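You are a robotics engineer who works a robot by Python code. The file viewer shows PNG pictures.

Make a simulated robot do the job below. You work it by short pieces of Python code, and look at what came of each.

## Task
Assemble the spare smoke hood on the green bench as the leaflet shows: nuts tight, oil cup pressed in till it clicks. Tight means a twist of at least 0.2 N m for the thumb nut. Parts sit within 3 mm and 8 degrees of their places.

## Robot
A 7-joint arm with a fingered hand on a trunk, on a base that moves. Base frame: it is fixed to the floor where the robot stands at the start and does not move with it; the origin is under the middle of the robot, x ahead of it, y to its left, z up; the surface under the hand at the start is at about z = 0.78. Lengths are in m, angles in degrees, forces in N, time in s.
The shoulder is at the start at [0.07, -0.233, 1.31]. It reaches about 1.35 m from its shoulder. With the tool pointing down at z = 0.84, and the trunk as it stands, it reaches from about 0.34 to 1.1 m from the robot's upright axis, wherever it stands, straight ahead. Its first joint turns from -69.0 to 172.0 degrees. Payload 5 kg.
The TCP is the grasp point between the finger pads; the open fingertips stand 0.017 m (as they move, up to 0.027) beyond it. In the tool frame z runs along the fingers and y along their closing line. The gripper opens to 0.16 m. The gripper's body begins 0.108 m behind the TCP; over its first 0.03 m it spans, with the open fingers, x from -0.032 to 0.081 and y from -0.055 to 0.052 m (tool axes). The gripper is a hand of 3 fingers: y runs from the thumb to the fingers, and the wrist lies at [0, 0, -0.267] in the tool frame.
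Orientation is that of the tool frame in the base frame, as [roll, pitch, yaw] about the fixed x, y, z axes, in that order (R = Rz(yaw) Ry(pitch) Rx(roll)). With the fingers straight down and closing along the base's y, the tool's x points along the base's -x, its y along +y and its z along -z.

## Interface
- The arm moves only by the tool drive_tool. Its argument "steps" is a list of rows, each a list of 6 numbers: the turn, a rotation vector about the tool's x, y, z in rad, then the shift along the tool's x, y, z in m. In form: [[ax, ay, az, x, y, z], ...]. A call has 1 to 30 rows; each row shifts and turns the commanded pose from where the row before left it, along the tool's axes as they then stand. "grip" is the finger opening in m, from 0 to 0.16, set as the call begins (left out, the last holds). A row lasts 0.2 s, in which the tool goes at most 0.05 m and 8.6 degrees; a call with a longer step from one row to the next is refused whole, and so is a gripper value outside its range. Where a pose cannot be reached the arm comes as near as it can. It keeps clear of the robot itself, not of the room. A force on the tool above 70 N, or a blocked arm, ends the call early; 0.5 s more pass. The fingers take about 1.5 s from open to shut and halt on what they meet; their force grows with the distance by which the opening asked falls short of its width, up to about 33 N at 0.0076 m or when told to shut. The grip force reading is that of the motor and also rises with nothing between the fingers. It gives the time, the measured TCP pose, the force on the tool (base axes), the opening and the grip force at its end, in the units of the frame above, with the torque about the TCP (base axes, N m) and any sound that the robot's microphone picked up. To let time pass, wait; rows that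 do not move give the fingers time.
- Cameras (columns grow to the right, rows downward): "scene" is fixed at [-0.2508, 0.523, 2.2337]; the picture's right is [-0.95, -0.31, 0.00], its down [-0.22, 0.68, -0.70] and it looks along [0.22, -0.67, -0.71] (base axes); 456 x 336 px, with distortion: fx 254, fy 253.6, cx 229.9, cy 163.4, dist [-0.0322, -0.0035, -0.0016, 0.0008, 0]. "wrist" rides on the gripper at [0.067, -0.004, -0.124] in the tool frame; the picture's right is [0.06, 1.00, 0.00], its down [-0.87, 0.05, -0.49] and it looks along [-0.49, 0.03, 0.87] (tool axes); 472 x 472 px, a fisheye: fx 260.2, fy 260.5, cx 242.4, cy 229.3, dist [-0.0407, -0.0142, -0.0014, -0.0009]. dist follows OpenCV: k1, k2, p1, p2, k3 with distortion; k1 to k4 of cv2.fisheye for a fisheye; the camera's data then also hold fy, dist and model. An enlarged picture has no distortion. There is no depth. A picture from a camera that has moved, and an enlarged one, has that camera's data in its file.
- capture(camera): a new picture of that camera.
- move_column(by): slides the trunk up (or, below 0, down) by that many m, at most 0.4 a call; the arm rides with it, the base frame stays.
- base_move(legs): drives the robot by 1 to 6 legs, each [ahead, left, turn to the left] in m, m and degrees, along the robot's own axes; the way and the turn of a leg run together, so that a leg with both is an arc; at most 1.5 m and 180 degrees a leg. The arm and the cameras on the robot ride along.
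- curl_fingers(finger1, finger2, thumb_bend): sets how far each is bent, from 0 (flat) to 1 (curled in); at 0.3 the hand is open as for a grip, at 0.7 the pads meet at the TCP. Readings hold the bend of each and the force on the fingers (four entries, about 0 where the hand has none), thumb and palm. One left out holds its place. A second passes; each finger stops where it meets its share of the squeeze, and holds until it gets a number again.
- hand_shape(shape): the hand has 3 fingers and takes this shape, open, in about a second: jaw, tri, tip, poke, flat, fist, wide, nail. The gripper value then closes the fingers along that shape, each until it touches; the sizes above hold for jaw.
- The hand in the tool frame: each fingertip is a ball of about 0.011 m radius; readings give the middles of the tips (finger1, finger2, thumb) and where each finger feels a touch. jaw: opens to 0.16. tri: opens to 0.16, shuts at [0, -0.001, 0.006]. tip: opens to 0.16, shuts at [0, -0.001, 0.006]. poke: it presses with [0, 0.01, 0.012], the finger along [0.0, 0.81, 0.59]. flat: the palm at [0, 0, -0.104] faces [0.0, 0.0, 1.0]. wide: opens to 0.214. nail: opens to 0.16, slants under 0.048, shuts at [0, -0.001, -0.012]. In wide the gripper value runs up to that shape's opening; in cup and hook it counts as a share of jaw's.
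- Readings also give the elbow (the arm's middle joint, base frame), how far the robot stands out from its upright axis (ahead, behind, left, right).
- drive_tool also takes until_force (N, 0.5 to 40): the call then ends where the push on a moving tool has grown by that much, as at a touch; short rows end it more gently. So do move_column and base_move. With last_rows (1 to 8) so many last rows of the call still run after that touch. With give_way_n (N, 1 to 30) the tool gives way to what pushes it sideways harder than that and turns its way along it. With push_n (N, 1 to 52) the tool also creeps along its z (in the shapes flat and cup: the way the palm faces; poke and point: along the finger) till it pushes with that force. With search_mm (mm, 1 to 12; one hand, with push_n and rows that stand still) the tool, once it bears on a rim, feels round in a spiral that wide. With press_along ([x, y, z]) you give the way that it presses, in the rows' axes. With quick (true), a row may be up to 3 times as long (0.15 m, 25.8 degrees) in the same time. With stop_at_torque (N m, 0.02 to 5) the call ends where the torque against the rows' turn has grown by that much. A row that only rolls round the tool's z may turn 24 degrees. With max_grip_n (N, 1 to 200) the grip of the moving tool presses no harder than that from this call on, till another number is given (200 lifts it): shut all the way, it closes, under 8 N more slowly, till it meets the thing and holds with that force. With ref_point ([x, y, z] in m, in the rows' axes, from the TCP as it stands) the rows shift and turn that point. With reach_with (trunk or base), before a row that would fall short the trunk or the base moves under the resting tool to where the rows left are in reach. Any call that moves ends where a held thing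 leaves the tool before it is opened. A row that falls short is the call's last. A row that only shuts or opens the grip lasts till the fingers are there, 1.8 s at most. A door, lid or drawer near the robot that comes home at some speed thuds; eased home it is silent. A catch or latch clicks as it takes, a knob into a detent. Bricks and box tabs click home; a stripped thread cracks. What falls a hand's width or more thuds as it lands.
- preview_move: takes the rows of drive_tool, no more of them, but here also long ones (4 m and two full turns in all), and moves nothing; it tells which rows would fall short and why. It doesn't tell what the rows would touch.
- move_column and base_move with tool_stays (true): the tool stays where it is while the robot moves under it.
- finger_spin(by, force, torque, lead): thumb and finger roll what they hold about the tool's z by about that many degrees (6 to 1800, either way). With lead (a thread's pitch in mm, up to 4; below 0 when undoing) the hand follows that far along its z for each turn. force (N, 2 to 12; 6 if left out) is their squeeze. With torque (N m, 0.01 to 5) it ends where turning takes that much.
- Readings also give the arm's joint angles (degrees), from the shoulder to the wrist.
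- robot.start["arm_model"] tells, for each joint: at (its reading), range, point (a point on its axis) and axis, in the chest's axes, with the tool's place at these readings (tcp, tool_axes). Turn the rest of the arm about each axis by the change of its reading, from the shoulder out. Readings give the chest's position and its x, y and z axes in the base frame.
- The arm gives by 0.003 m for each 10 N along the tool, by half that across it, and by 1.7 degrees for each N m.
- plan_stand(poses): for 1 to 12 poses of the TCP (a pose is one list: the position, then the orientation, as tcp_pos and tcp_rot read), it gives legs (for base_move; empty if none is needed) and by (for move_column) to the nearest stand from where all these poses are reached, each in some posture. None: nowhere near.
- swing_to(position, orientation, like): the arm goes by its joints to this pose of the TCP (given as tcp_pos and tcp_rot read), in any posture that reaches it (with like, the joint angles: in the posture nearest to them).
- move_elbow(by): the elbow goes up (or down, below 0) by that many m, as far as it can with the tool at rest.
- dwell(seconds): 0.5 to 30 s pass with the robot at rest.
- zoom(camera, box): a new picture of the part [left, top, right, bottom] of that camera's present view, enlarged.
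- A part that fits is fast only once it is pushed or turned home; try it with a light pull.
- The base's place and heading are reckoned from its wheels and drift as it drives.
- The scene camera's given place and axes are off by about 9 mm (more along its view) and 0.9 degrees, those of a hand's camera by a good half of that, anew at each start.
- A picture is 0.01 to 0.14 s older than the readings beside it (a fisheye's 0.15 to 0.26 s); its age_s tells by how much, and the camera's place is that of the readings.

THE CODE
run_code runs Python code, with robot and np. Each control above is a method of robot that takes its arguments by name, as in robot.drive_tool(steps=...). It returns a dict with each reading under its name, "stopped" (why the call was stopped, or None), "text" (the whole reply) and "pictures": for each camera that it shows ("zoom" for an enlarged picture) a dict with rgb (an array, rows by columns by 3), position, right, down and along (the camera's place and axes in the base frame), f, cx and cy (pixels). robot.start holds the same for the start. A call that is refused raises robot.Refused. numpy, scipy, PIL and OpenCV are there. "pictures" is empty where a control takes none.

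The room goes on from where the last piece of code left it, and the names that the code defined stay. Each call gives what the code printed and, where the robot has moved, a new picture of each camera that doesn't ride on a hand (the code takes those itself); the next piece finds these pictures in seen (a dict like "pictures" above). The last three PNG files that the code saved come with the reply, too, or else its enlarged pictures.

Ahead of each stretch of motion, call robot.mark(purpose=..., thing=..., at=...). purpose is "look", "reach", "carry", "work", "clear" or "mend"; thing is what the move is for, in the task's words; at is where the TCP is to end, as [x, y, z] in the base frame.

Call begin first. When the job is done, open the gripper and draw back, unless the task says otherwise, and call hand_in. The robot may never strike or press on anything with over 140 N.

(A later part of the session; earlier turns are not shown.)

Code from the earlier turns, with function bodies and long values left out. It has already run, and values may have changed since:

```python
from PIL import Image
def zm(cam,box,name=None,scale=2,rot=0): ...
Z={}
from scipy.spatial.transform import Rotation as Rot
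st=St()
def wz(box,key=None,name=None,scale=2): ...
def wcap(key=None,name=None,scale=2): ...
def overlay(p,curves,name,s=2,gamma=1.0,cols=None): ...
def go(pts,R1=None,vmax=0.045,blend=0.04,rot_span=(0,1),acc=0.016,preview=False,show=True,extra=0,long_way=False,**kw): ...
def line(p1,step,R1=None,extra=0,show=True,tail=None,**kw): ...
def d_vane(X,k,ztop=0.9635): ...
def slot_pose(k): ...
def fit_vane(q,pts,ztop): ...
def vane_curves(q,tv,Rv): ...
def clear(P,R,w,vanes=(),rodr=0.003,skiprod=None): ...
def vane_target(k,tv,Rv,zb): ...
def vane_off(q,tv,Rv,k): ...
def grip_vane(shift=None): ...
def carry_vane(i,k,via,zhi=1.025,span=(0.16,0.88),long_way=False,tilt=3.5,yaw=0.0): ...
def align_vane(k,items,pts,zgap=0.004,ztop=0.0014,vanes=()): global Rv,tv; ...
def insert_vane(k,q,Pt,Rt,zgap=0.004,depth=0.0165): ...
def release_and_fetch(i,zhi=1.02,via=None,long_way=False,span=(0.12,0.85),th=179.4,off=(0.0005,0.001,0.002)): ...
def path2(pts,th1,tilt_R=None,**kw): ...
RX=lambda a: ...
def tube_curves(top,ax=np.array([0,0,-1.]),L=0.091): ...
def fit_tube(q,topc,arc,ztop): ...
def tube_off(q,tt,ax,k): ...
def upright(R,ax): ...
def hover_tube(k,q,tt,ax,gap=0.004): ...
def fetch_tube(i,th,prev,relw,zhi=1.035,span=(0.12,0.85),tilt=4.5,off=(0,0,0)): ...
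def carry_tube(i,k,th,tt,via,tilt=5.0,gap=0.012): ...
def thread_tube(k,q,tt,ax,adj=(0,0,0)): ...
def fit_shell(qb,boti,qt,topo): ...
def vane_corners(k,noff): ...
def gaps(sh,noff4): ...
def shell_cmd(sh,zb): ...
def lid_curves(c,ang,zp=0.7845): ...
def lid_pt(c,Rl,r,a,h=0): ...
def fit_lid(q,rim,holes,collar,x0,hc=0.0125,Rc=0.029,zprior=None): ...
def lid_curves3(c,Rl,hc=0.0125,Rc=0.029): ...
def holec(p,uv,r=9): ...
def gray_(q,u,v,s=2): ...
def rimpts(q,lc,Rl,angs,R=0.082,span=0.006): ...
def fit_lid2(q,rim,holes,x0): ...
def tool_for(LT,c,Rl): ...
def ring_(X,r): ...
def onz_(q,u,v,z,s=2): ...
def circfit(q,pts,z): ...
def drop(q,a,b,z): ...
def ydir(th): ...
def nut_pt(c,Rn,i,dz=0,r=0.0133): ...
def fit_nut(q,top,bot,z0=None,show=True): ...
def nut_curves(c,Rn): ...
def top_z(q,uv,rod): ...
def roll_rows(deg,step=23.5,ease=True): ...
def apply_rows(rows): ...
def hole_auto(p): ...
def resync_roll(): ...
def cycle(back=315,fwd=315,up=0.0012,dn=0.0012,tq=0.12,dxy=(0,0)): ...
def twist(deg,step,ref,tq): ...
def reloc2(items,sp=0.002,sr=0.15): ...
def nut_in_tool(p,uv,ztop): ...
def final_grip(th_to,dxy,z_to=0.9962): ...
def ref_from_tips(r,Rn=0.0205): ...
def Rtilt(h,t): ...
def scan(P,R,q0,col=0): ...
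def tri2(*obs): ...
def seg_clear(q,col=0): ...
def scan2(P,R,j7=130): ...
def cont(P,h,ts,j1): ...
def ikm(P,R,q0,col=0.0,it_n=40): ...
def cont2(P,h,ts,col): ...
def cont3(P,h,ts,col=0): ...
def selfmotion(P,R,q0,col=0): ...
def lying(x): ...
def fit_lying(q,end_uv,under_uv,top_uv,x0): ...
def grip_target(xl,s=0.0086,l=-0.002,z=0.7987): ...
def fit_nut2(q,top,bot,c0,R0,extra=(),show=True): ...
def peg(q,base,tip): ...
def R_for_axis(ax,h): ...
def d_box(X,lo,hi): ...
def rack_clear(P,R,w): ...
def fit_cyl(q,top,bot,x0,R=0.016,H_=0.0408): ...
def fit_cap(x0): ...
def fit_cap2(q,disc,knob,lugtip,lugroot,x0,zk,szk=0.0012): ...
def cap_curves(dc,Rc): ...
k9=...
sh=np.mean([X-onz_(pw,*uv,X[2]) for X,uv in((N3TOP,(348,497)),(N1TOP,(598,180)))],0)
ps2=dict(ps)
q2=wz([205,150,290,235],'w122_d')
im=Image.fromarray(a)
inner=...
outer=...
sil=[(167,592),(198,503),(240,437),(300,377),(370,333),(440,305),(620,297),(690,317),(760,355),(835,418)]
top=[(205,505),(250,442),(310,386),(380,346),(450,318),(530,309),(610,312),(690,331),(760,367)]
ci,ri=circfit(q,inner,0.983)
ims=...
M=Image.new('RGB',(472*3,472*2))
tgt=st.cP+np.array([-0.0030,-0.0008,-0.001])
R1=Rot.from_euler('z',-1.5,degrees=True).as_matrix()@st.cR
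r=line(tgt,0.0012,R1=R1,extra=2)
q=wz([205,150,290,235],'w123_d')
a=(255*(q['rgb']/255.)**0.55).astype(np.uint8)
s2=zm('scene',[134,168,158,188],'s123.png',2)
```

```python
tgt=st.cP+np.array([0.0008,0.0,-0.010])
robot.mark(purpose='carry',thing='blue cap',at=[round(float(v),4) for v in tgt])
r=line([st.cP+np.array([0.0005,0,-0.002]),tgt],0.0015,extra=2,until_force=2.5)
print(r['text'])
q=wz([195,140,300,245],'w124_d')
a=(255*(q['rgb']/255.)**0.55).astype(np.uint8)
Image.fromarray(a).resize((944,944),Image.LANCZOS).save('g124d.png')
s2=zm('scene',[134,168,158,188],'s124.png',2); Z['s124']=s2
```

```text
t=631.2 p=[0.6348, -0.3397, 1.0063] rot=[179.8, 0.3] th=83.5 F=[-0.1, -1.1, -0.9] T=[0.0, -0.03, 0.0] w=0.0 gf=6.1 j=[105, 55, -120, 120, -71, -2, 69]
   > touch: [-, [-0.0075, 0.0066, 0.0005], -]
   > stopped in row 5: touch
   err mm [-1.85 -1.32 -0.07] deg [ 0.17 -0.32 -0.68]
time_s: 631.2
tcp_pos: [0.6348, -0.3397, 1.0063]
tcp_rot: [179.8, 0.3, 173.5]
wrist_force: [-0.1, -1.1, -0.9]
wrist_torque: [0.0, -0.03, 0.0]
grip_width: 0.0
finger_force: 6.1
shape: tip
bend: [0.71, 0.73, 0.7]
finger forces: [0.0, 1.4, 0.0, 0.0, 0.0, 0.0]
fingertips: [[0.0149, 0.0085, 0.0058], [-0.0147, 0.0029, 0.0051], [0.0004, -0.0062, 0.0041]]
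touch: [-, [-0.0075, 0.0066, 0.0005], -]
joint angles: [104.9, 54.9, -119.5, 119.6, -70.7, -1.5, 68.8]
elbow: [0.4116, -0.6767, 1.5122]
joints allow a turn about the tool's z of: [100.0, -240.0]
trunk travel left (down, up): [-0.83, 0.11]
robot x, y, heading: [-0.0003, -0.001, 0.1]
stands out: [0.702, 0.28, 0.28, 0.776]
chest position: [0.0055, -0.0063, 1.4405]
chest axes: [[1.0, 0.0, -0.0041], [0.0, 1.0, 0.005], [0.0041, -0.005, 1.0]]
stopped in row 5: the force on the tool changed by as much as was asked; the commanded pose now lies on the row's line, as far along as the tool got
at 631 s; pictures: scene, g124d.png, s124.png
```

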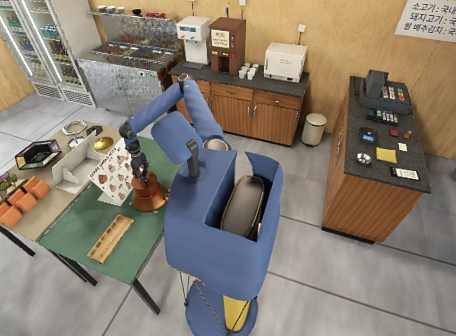

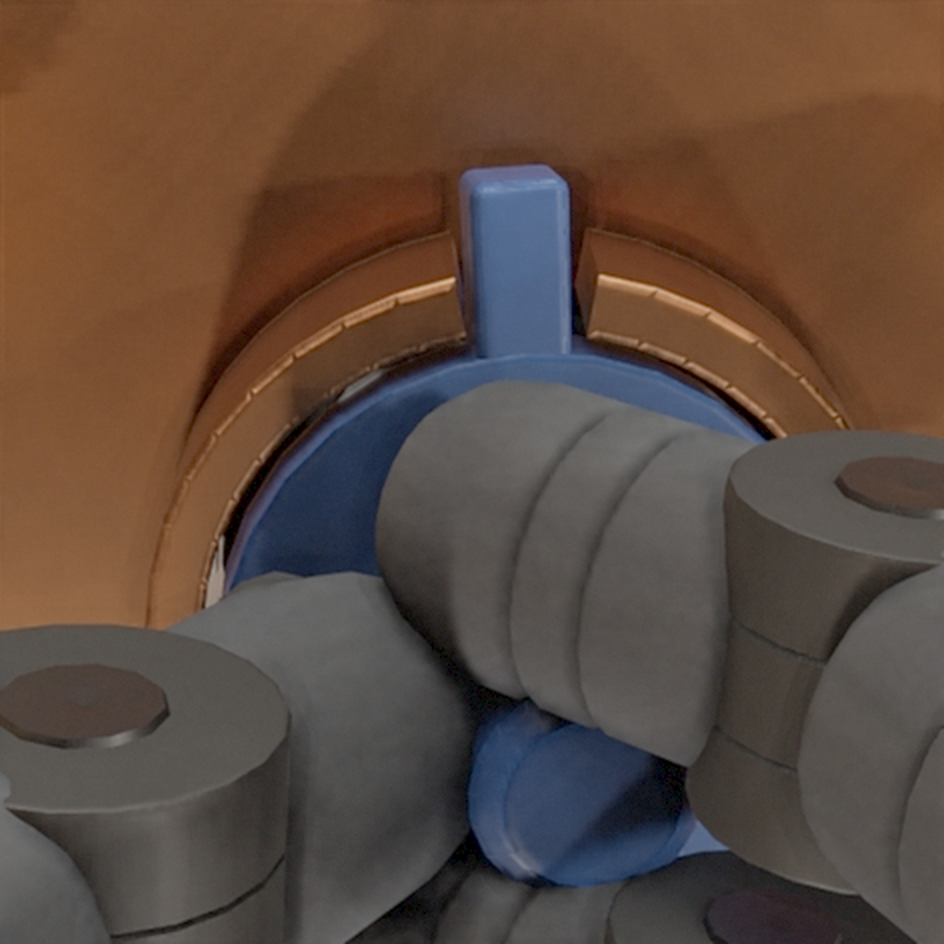

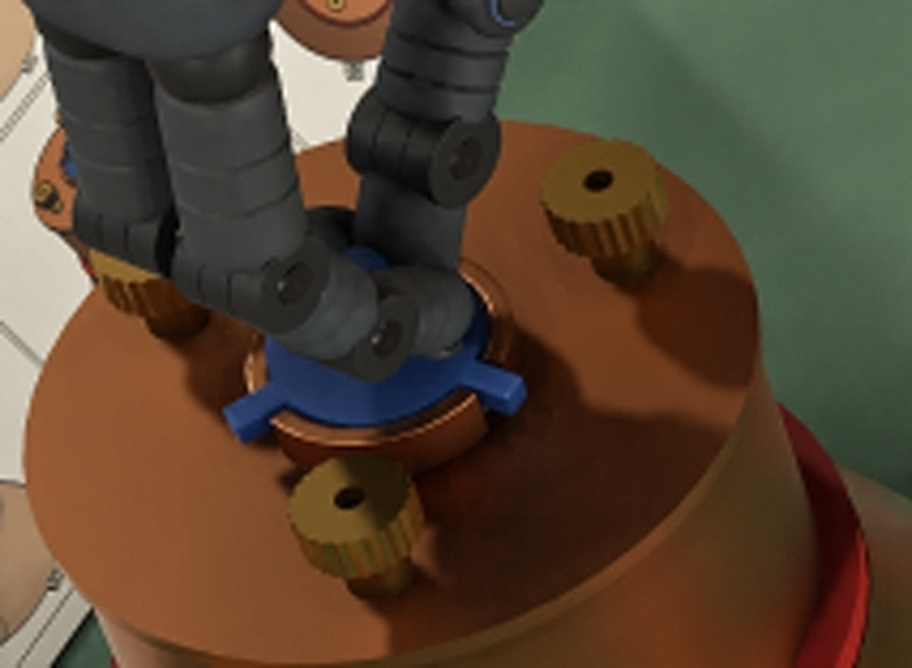

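```python
p1=st.cP+np.array([0.0018,0.0008,0.0])
tgt=p1+np.array([0,0,-0.007])
robot.mark(purpose='carry',thing='blue cap',at=[round(float(v),4) for v in tgt])
r=line([p1,tgt],[0.001,0.0015],extra=2,until_force=3.0)
print(r['text'])
q=wz([195,140,300,245],'w125_d')
a=(255*(q['rgb']/255.)**0.55).astype(np.uint8)
Image.fromarray(a).resize((944,944),Image.LANCZOS).save('g125d.png')
s2=zm('scene',[134,168,158,188],'s125.png',2); Z['s125']=s2
```

```text
t=633.2 p=[0.6373, -0.3399, 1.0004] rot=[179.8, 0.3] th=83.5 F=[0.3, -0.9, 0.9] T=[0.03, 0.0, -0.03] w=0.0 gf=5.4 j=[104, 55, -120, 119, -70, -2, 69]
   > mean force: [-0.42, -0.51, 0.66]
   > touch: [[0.0079, 0.0062, 0.003], [-0.0081, 0.0067, 0.0008], -]
   err mm [-1.15 -2.32  1.03] deg [ 0.17 -0.32 -0.68]
time_s: 633.2
tcp_pos: [0.6373, -0.3399, 1.0004]
tcp_rot: [179.8, 0.3, 173.5]
wrist_force: [0.3, -0.9, 0.9]
mean force: [-0.42, -0.51, 0.66]
wrist_torque: [0.03, 0.0, -0.03]
grip_width: 0.0
finger_force: 5.4
shape: tip
bend: [0.71, 0.73, 0.7]
finger forces: [2.1, 2.1, 0.0, 0.1, 0.1, 0.0]
fingertips: [[0.0146, 0.0068, 0.0056], [-0.0147, 0.0029, 0.0051], [0.0004, -0.0062, 0.0041]]
touch: [[0.0079, 0.0062, 0.003], [-0.0081, 0.0067, 0.0008], -]
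joint angles: [104.2, 54.7, -119.6, 119.2, -70.3, -1.9, 68.6]
elbow: [0.4169, -0.6703, 1.5108]
joints allow a turn about the tool's z of: [100.0, -240.0]
trunk travel left (down, up): [-0.83, 0.11]
robot x, y, heading: [-0.0003, -0.001, 0.1]
stands out: [0.704, 0.28, 0.28, 0.774]
chest position: [0.0053, -0.0062, 1.4405]
chest axes: [[1.0, 0.0, -0.0039], [0.0, 1.0, 0.0049], [0.0039, -0.0049, 1.0]]
at 633 s; pictures: scene, g125d.png, s125.png
```

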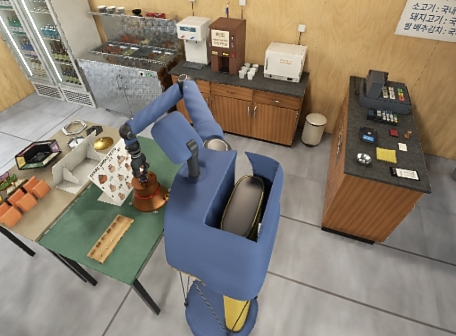

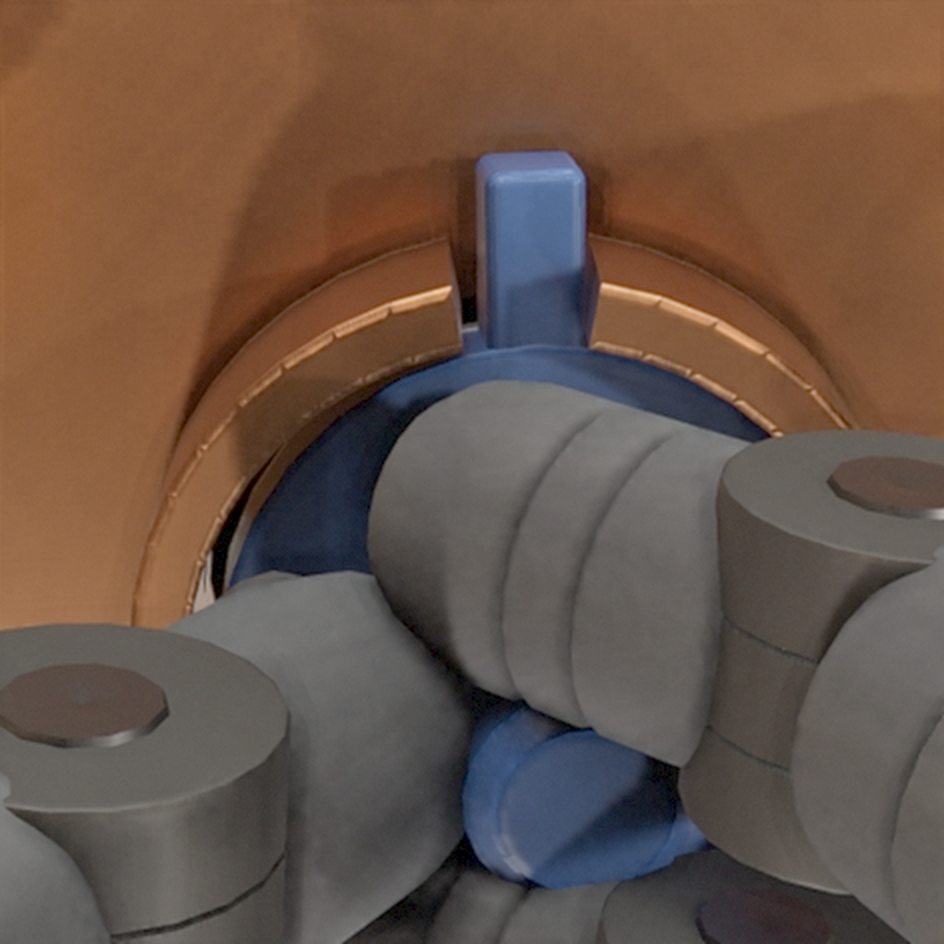

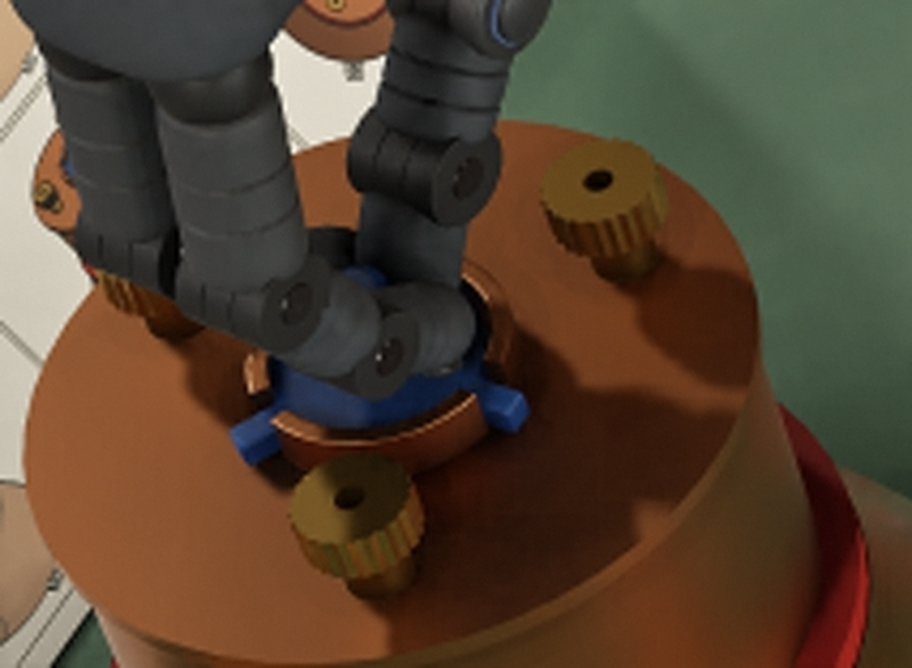

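```python
tgt=st.cP+np.array([0,0.001,0.0035])
robot.mark(purpose='clear',thing='blue cap',at=[round(float(v),4) for v in tgt])
r=line(tgt,0.0014,extra=2,grip=0.036)
print(r['text'])
q=wz([170,125,320,275],'w126_c')
a=(255*(q['rgb']/255.)**0.55).astype(np.uint8)
Image.fromarray(a).resize((944,944),Image.LANCZOS).save('g126.png')
s2=zm('scene',[134,168,158,188],'s126.png',2); Z['s126']=s2
```

```text
t=634.6 p=[0.6375, -0.3384, 1.0042] rot=[179.8, 0.3] th=83.6 F=[0.9, -0.4, 0.4] T=[0.0, -0.02, 0.03] w=0.037 gf=0.0 j=[104, 55, -119, 119, -71, -2, 69]
   > mean force: [0.15, -0.22, -0.11]
   err mm [-0.95 -1.82  1.33] deg [ 0.17 -0.32 -0.58]
time_s: 634.6
tcp_pos: [0.6375, -0.3384, 1.0042]
tcp_rot: [179.8, 0.3, 173.6]
wrist_force: [0.9, -0.4, 0.4]
mean force: [0.15, -0.22, -0.11]
wrist_torque: [0.0, -0.02, 0.03]
grip_width: 0.037
finger_force: 0.0
shape: tip
bend: [0.61, 0.61, 0.61]
finger forces: [0.0, 0.0, 0.0, 0.0, 0.0, 0.1]
fingertips: [[0.0149, 0.0292, 0.006], [-0.0153, 0.029, 0.0059], [0.0002, -0.0298, 0.0052]]
joint angles: [104.5, 54.7, -119.3, 119.3, -70.6, -1.6, 68.7]
elbow: [0.4164, -0.6716, 1.5113]
joints allow a turn about the tool's z of: [100.0, -240.0]
trunk travel left (down, up): [-0.83, 0.11]
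robot x, y, heading: [-0.0003, -0.001, 0.1]
stands out: [0.704, 0.28, 0.28, 0.774]
chest position: [0.0053, -0.0063, 1.4405]
chest axes: [[1.0, 0.0001, -0.0039], [-0.0001, 1.0, 0.005], [0.0039, -0.005, 1.0]]
at 635 s; pictures: scene, g126.png, s126.png
```

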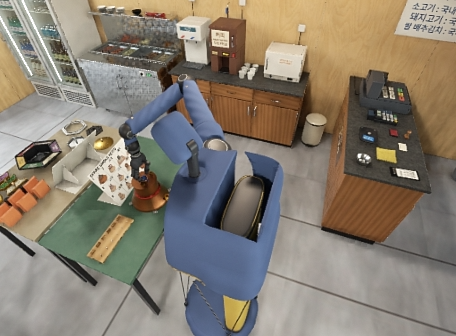

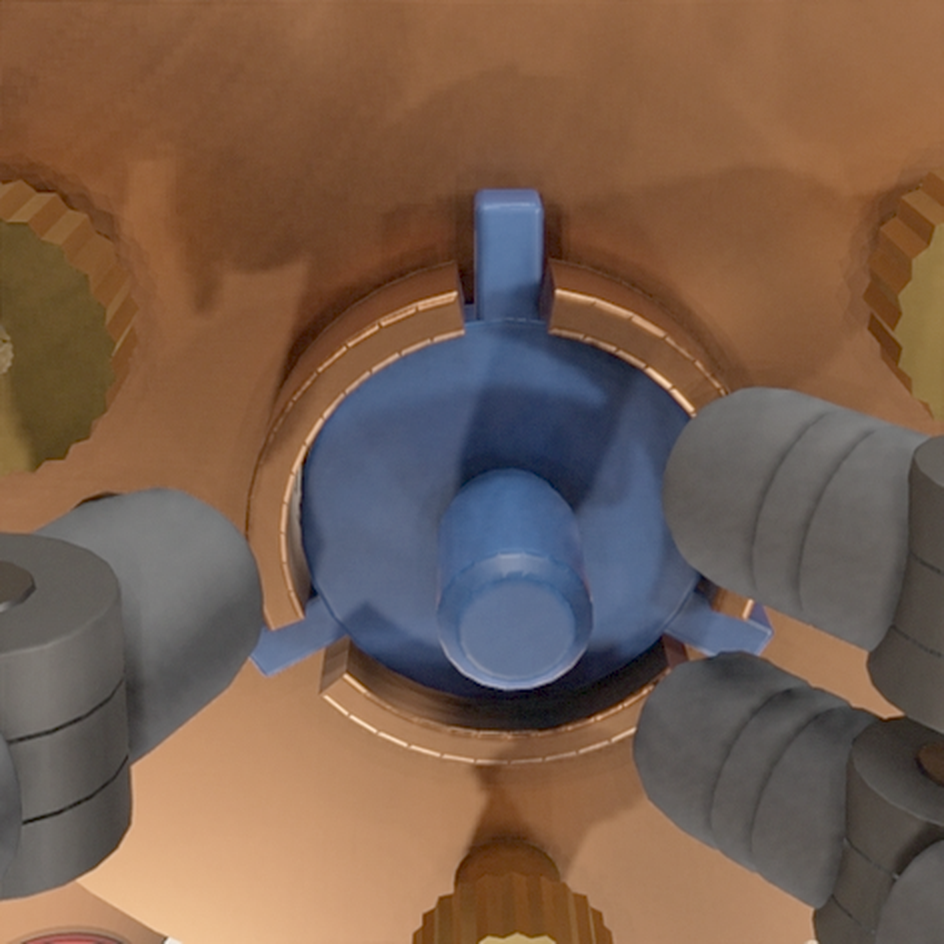

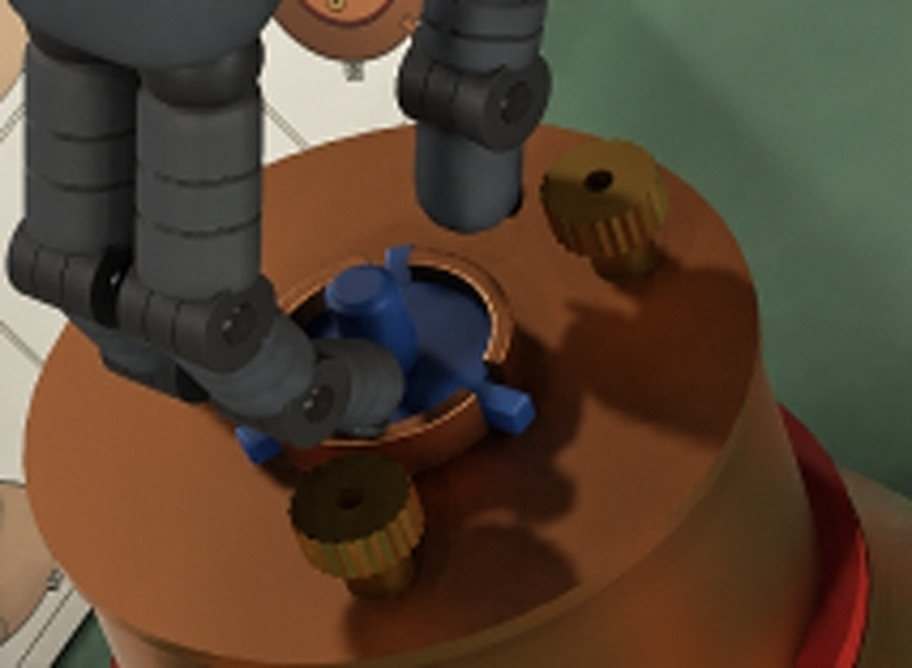

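```python
q=Z['w126_c']
inner=[(462,331),(400,355),(345,395),(305,450),(285,520),(290,590),(553,331),(610,347),(660,378),(695,415),(350,672),(420,715),(510,733),(600,715),(645,690)]
print(circfit(q,inner,0.983))
ci,ri=circfit(q,inner,0.983)
for nm,uv in [('lug180 tip',(508,203)),('lug298 tip',(258,660)),('lug58 tip',(768,638))]:
    for z in (0.974,0.976,0.978):
        X=onz_(q,*uv,z); d=(X-ci)[:2]; print(nm,z,np.round(d*1000,1),round(np.linalg.norm(d)*1000,1),round(np.degrees(np.arctan2(d[1],d[0]))%360,1))
for z in (0.999,1.001,1.003):
    print('knob',z,np.round((onz_(q,517,630,z)-ci)[:2]*1000,1))
dc=np.array([ci[0],ci[1],0.976]); Rc=Rot.from_euler('z',178.3,degrees=True).as_matrix()
overlay(q,cap_curves(dc,Rc)+[ring_(ci,ri)],'o126.png',2,0.6)
s=dict(Z['s126']); print(type(sh),sh, ps2['position']-s['position'])
s['position']=ps2['position']
overlay(s,cap_curves(np.array([k9[0],k9[1],0.976]),Rc)+[ring_(k9,0.025),ring_(k9,0.029)],'os126.png',2,0.6)
```

```text
(array([ 0.6381, -0.3341,  0.983 ]), np.float64(0.02408281829009388))
lug180 tip 0.974 [-34.2   1.4] 34.2 177.7
lug180 tip 0.976 [-34.6   1.3] 34.6 177.8
lug180 tip 0.978 [-35.    1.3] 35.1 177.9
lug298 tip 0.974 [ 17.9 -30.3] 35.2 300.5
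lug298 tip 0.976 [ 16.8 -30. ] 34.3 299.2
lug298 tip 0.978 [ 15.6 -29.6] 33.5 297.8
lug58 tip 0.974 [18.  30.6] 35.5 59.5
lug58 tip 0.976 [16.9 30.2] 34.6 60.7
lug58 tip 0.978 [15.8 29.8] 33.7 62.0
knob 0.999 [1.8 0.2]
knob 1.001 [0.7 0.2]
knob 1.003 [-0.4  0.1]
<class 'numpy.ndarray'> [0.014  0.0078 0.    ] [0.014  0.0078 0.    ]
at 635 s; pictures: o126.png, os126.png
```

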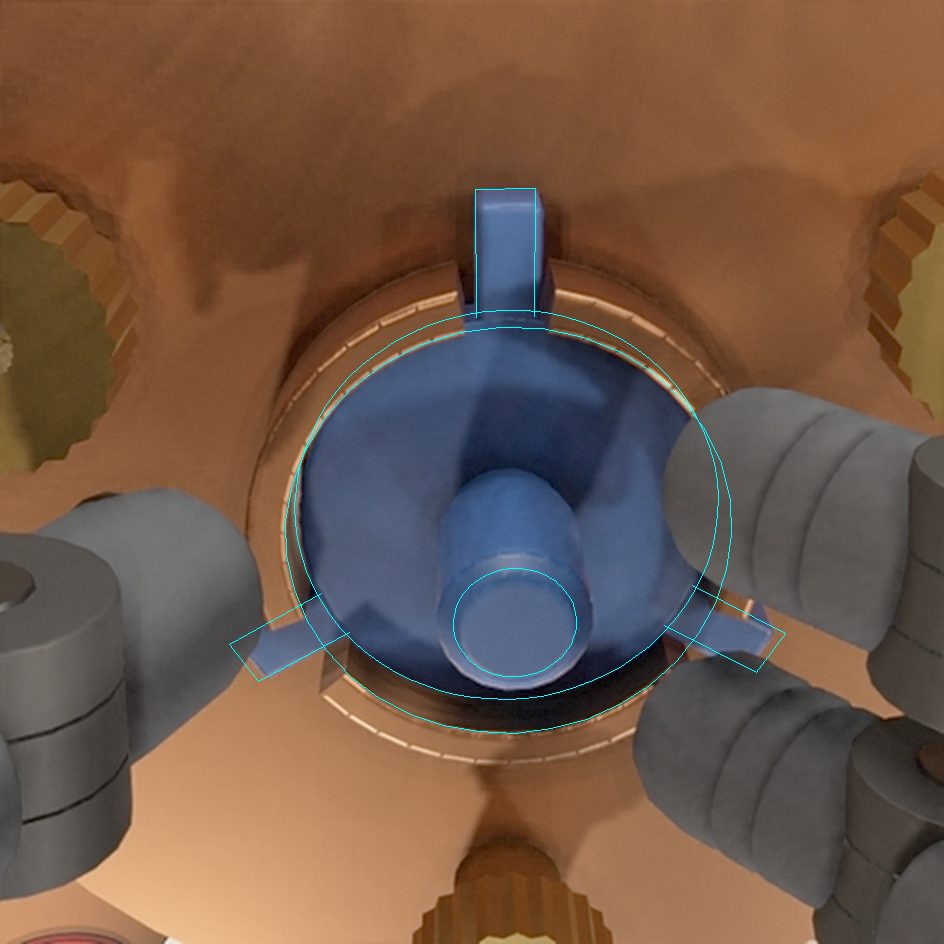

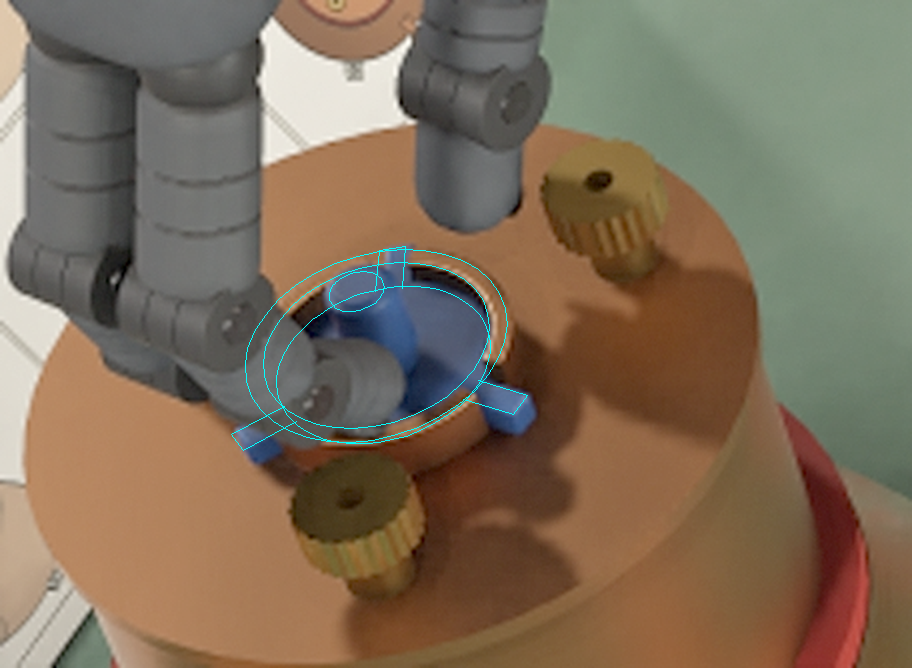

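```python
P0=st.cP.copy()
tgt=np.array([0.60,-0.335,1.14])
robot.mark(purpose='clear',thing='smoke hood',at=[float(v) for v in tgt])
r=go([P0+[0,0,0.06],tgt],extra=2,grip=0.06)
print(r['text'])
wcap('w127','w127.png',2)
zm('scene',[120,160,180,220],'s127.png',2)
zm('scene',[40,120,200,280],'s127w.png',2)
```

```text
t=636.3 p=[0.5979, -0.3368, 1.1405] rot=[179.8, 0.3] th=83.6 F=[0.5, 0.1, -0.5] T=[0.02, 0.01, -0.01] w=0.0598 gf=0.1 j=[121, 57, -120, 128, -77, 10, 74]
   > mean force: [-0.06, 0.07, -0.23]
   err mm [-2.1 -1.8  0.5] deg [ 0.17 -0.32 -0.58]
time_s: 636.3
tcp_pos: [0.5979, -0.3368, 1.1405]
tcp_rot: [179.8, 0.3, 173.6]
wrist_force: [0.5, 0.1, -0.5]
mean force: [-0.06, 0.07, -0.23]
wrist_torque: [0.02, 0.01, -0.01]
grip_width: 0.0598
finger_force: 0.1
shape: tip
bend: [0.55, 0.55, 0.55]
finger forces: [0.0, 0.1, 0.0, 0.1, 0.0, 0.0]
fingertips: [[0.015, 0.0392, 0.0062], [-0.0155, 0.0393, 0.006], [0.0003, -0.0416, 0.0049]]
joint angles: [121.1, 56.7, -120.4, 127.6, -76.9, 10.2, 74.1]
elbow: [0.3673, -0.6849, 1.5883]
joints allow a turn about the tool's z of: [90.0, -240.0]
trunk travel left (down, up): [-0.822, 0.118]
robot x, y, heading: [-0.0003, -0.001, 0.1]
stands out: [0.651, 0.28, 0.28, 0.784]
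chest position: [0.0043, -0.0064, 1.435]
chest axes: [[1.0, 0.0, -0.0036], [0.0, 1.0, 0.0049], [0.0036, -0.0049, 1.0]]
at 636 s; pictures: scene, w127.png, s127.png, s127w.png
```

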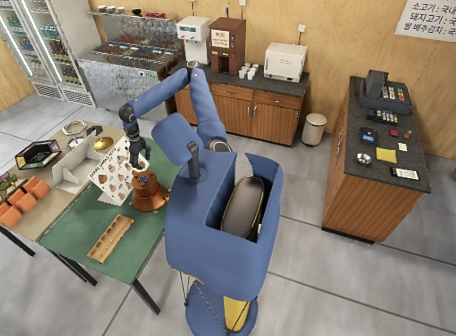

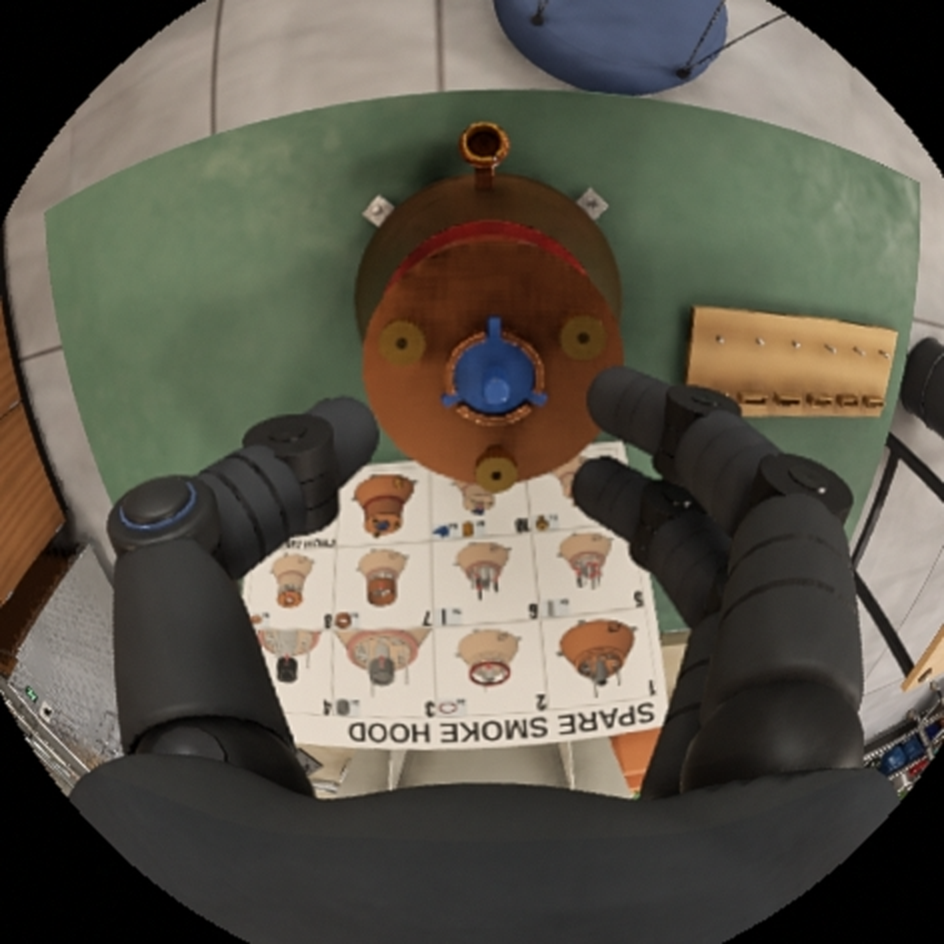

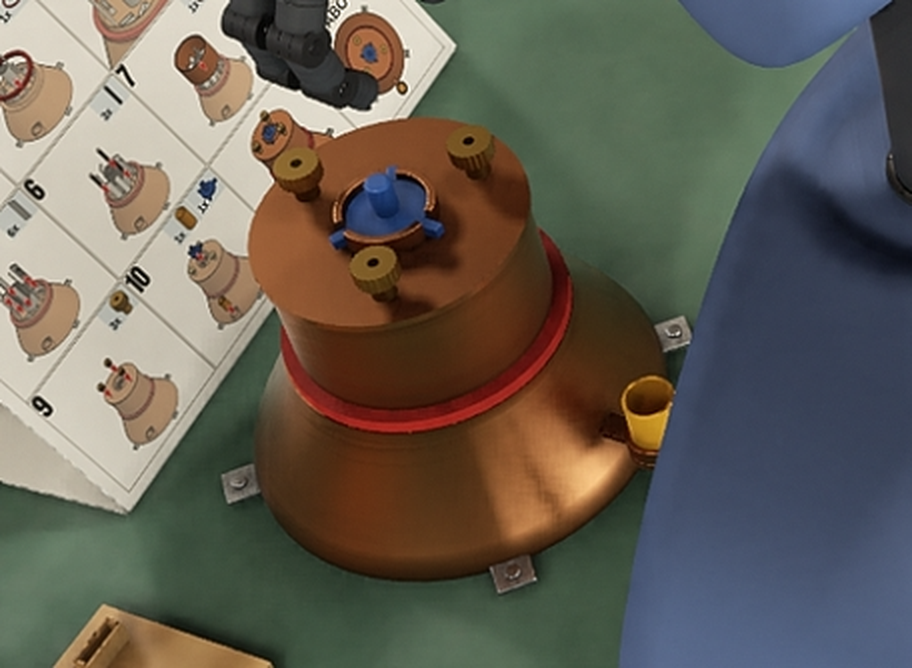

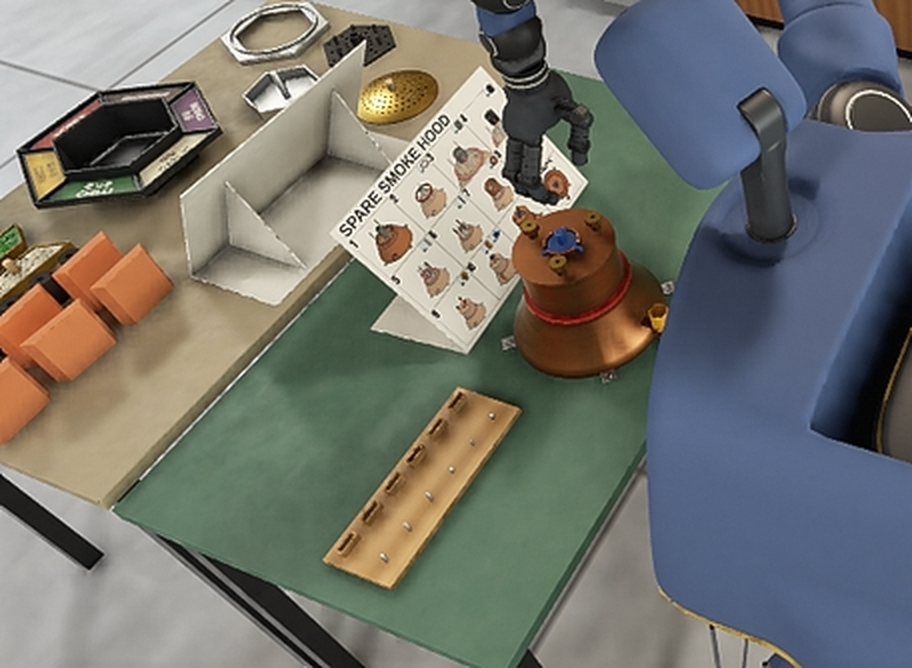

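```python
p=wz([160,228,270,300],'w127_leaf')
Image.fromarray(p['rgb']).rotate(180).resize((944,944),Image.LANCZOS).save('leaf127.png')
p=wz([175,50,315,250],'w127_hood')
Image.fromarray((255*(p['rgb']/255.)**0.65).astype(np.uint8)).resize((944,944),Image.LANCZOS).save('hood127.png')
zm('scene',[134,168,158,188],'s127c.png',2)
```

```text
at 636 s; pictures: leaf127.png, hood127.png, s127c.png
```

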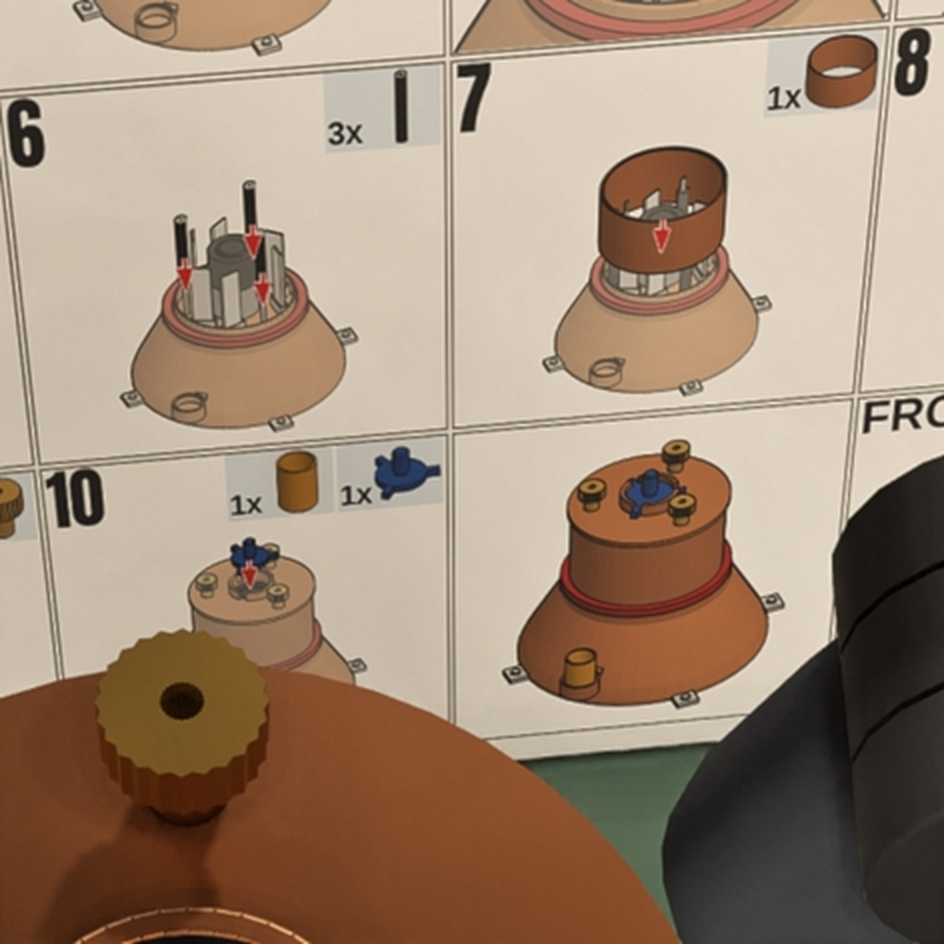

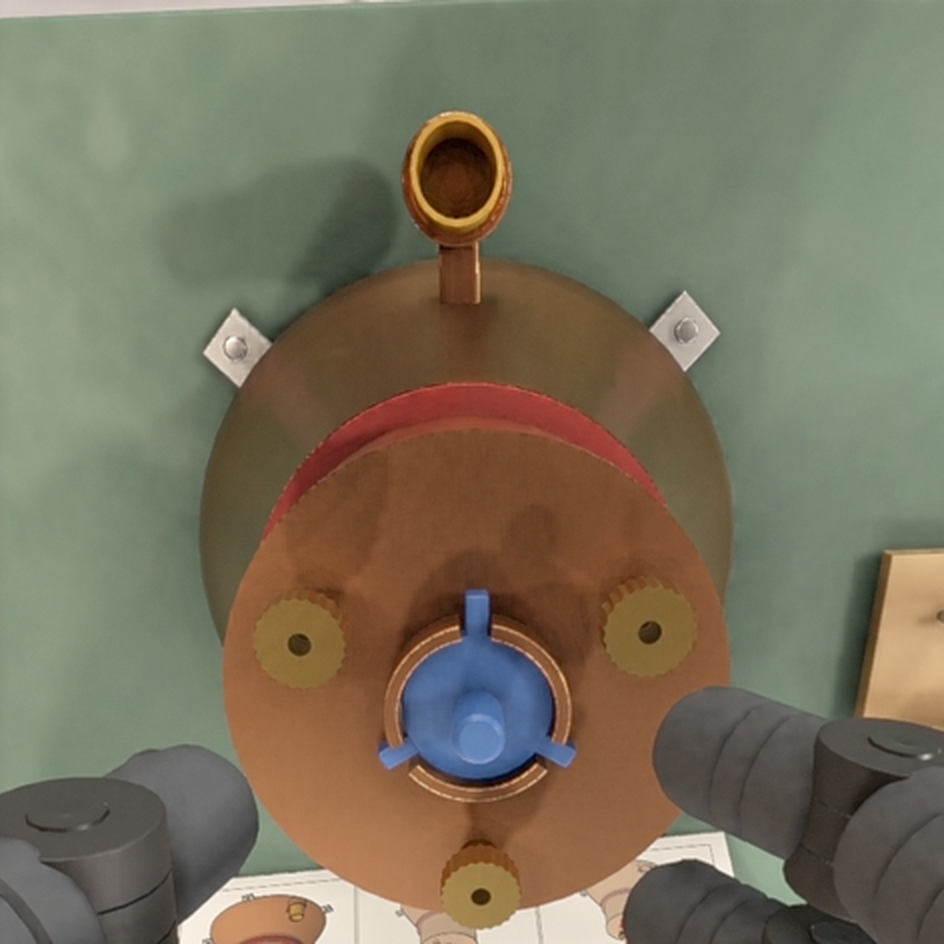

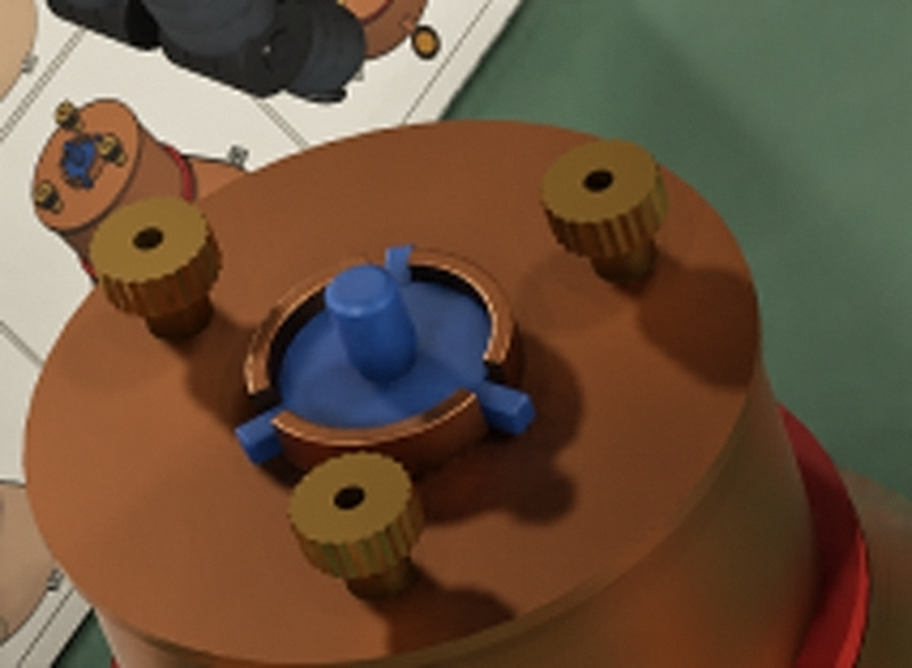

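Request:
hand_in()

```text
Handed in.
```

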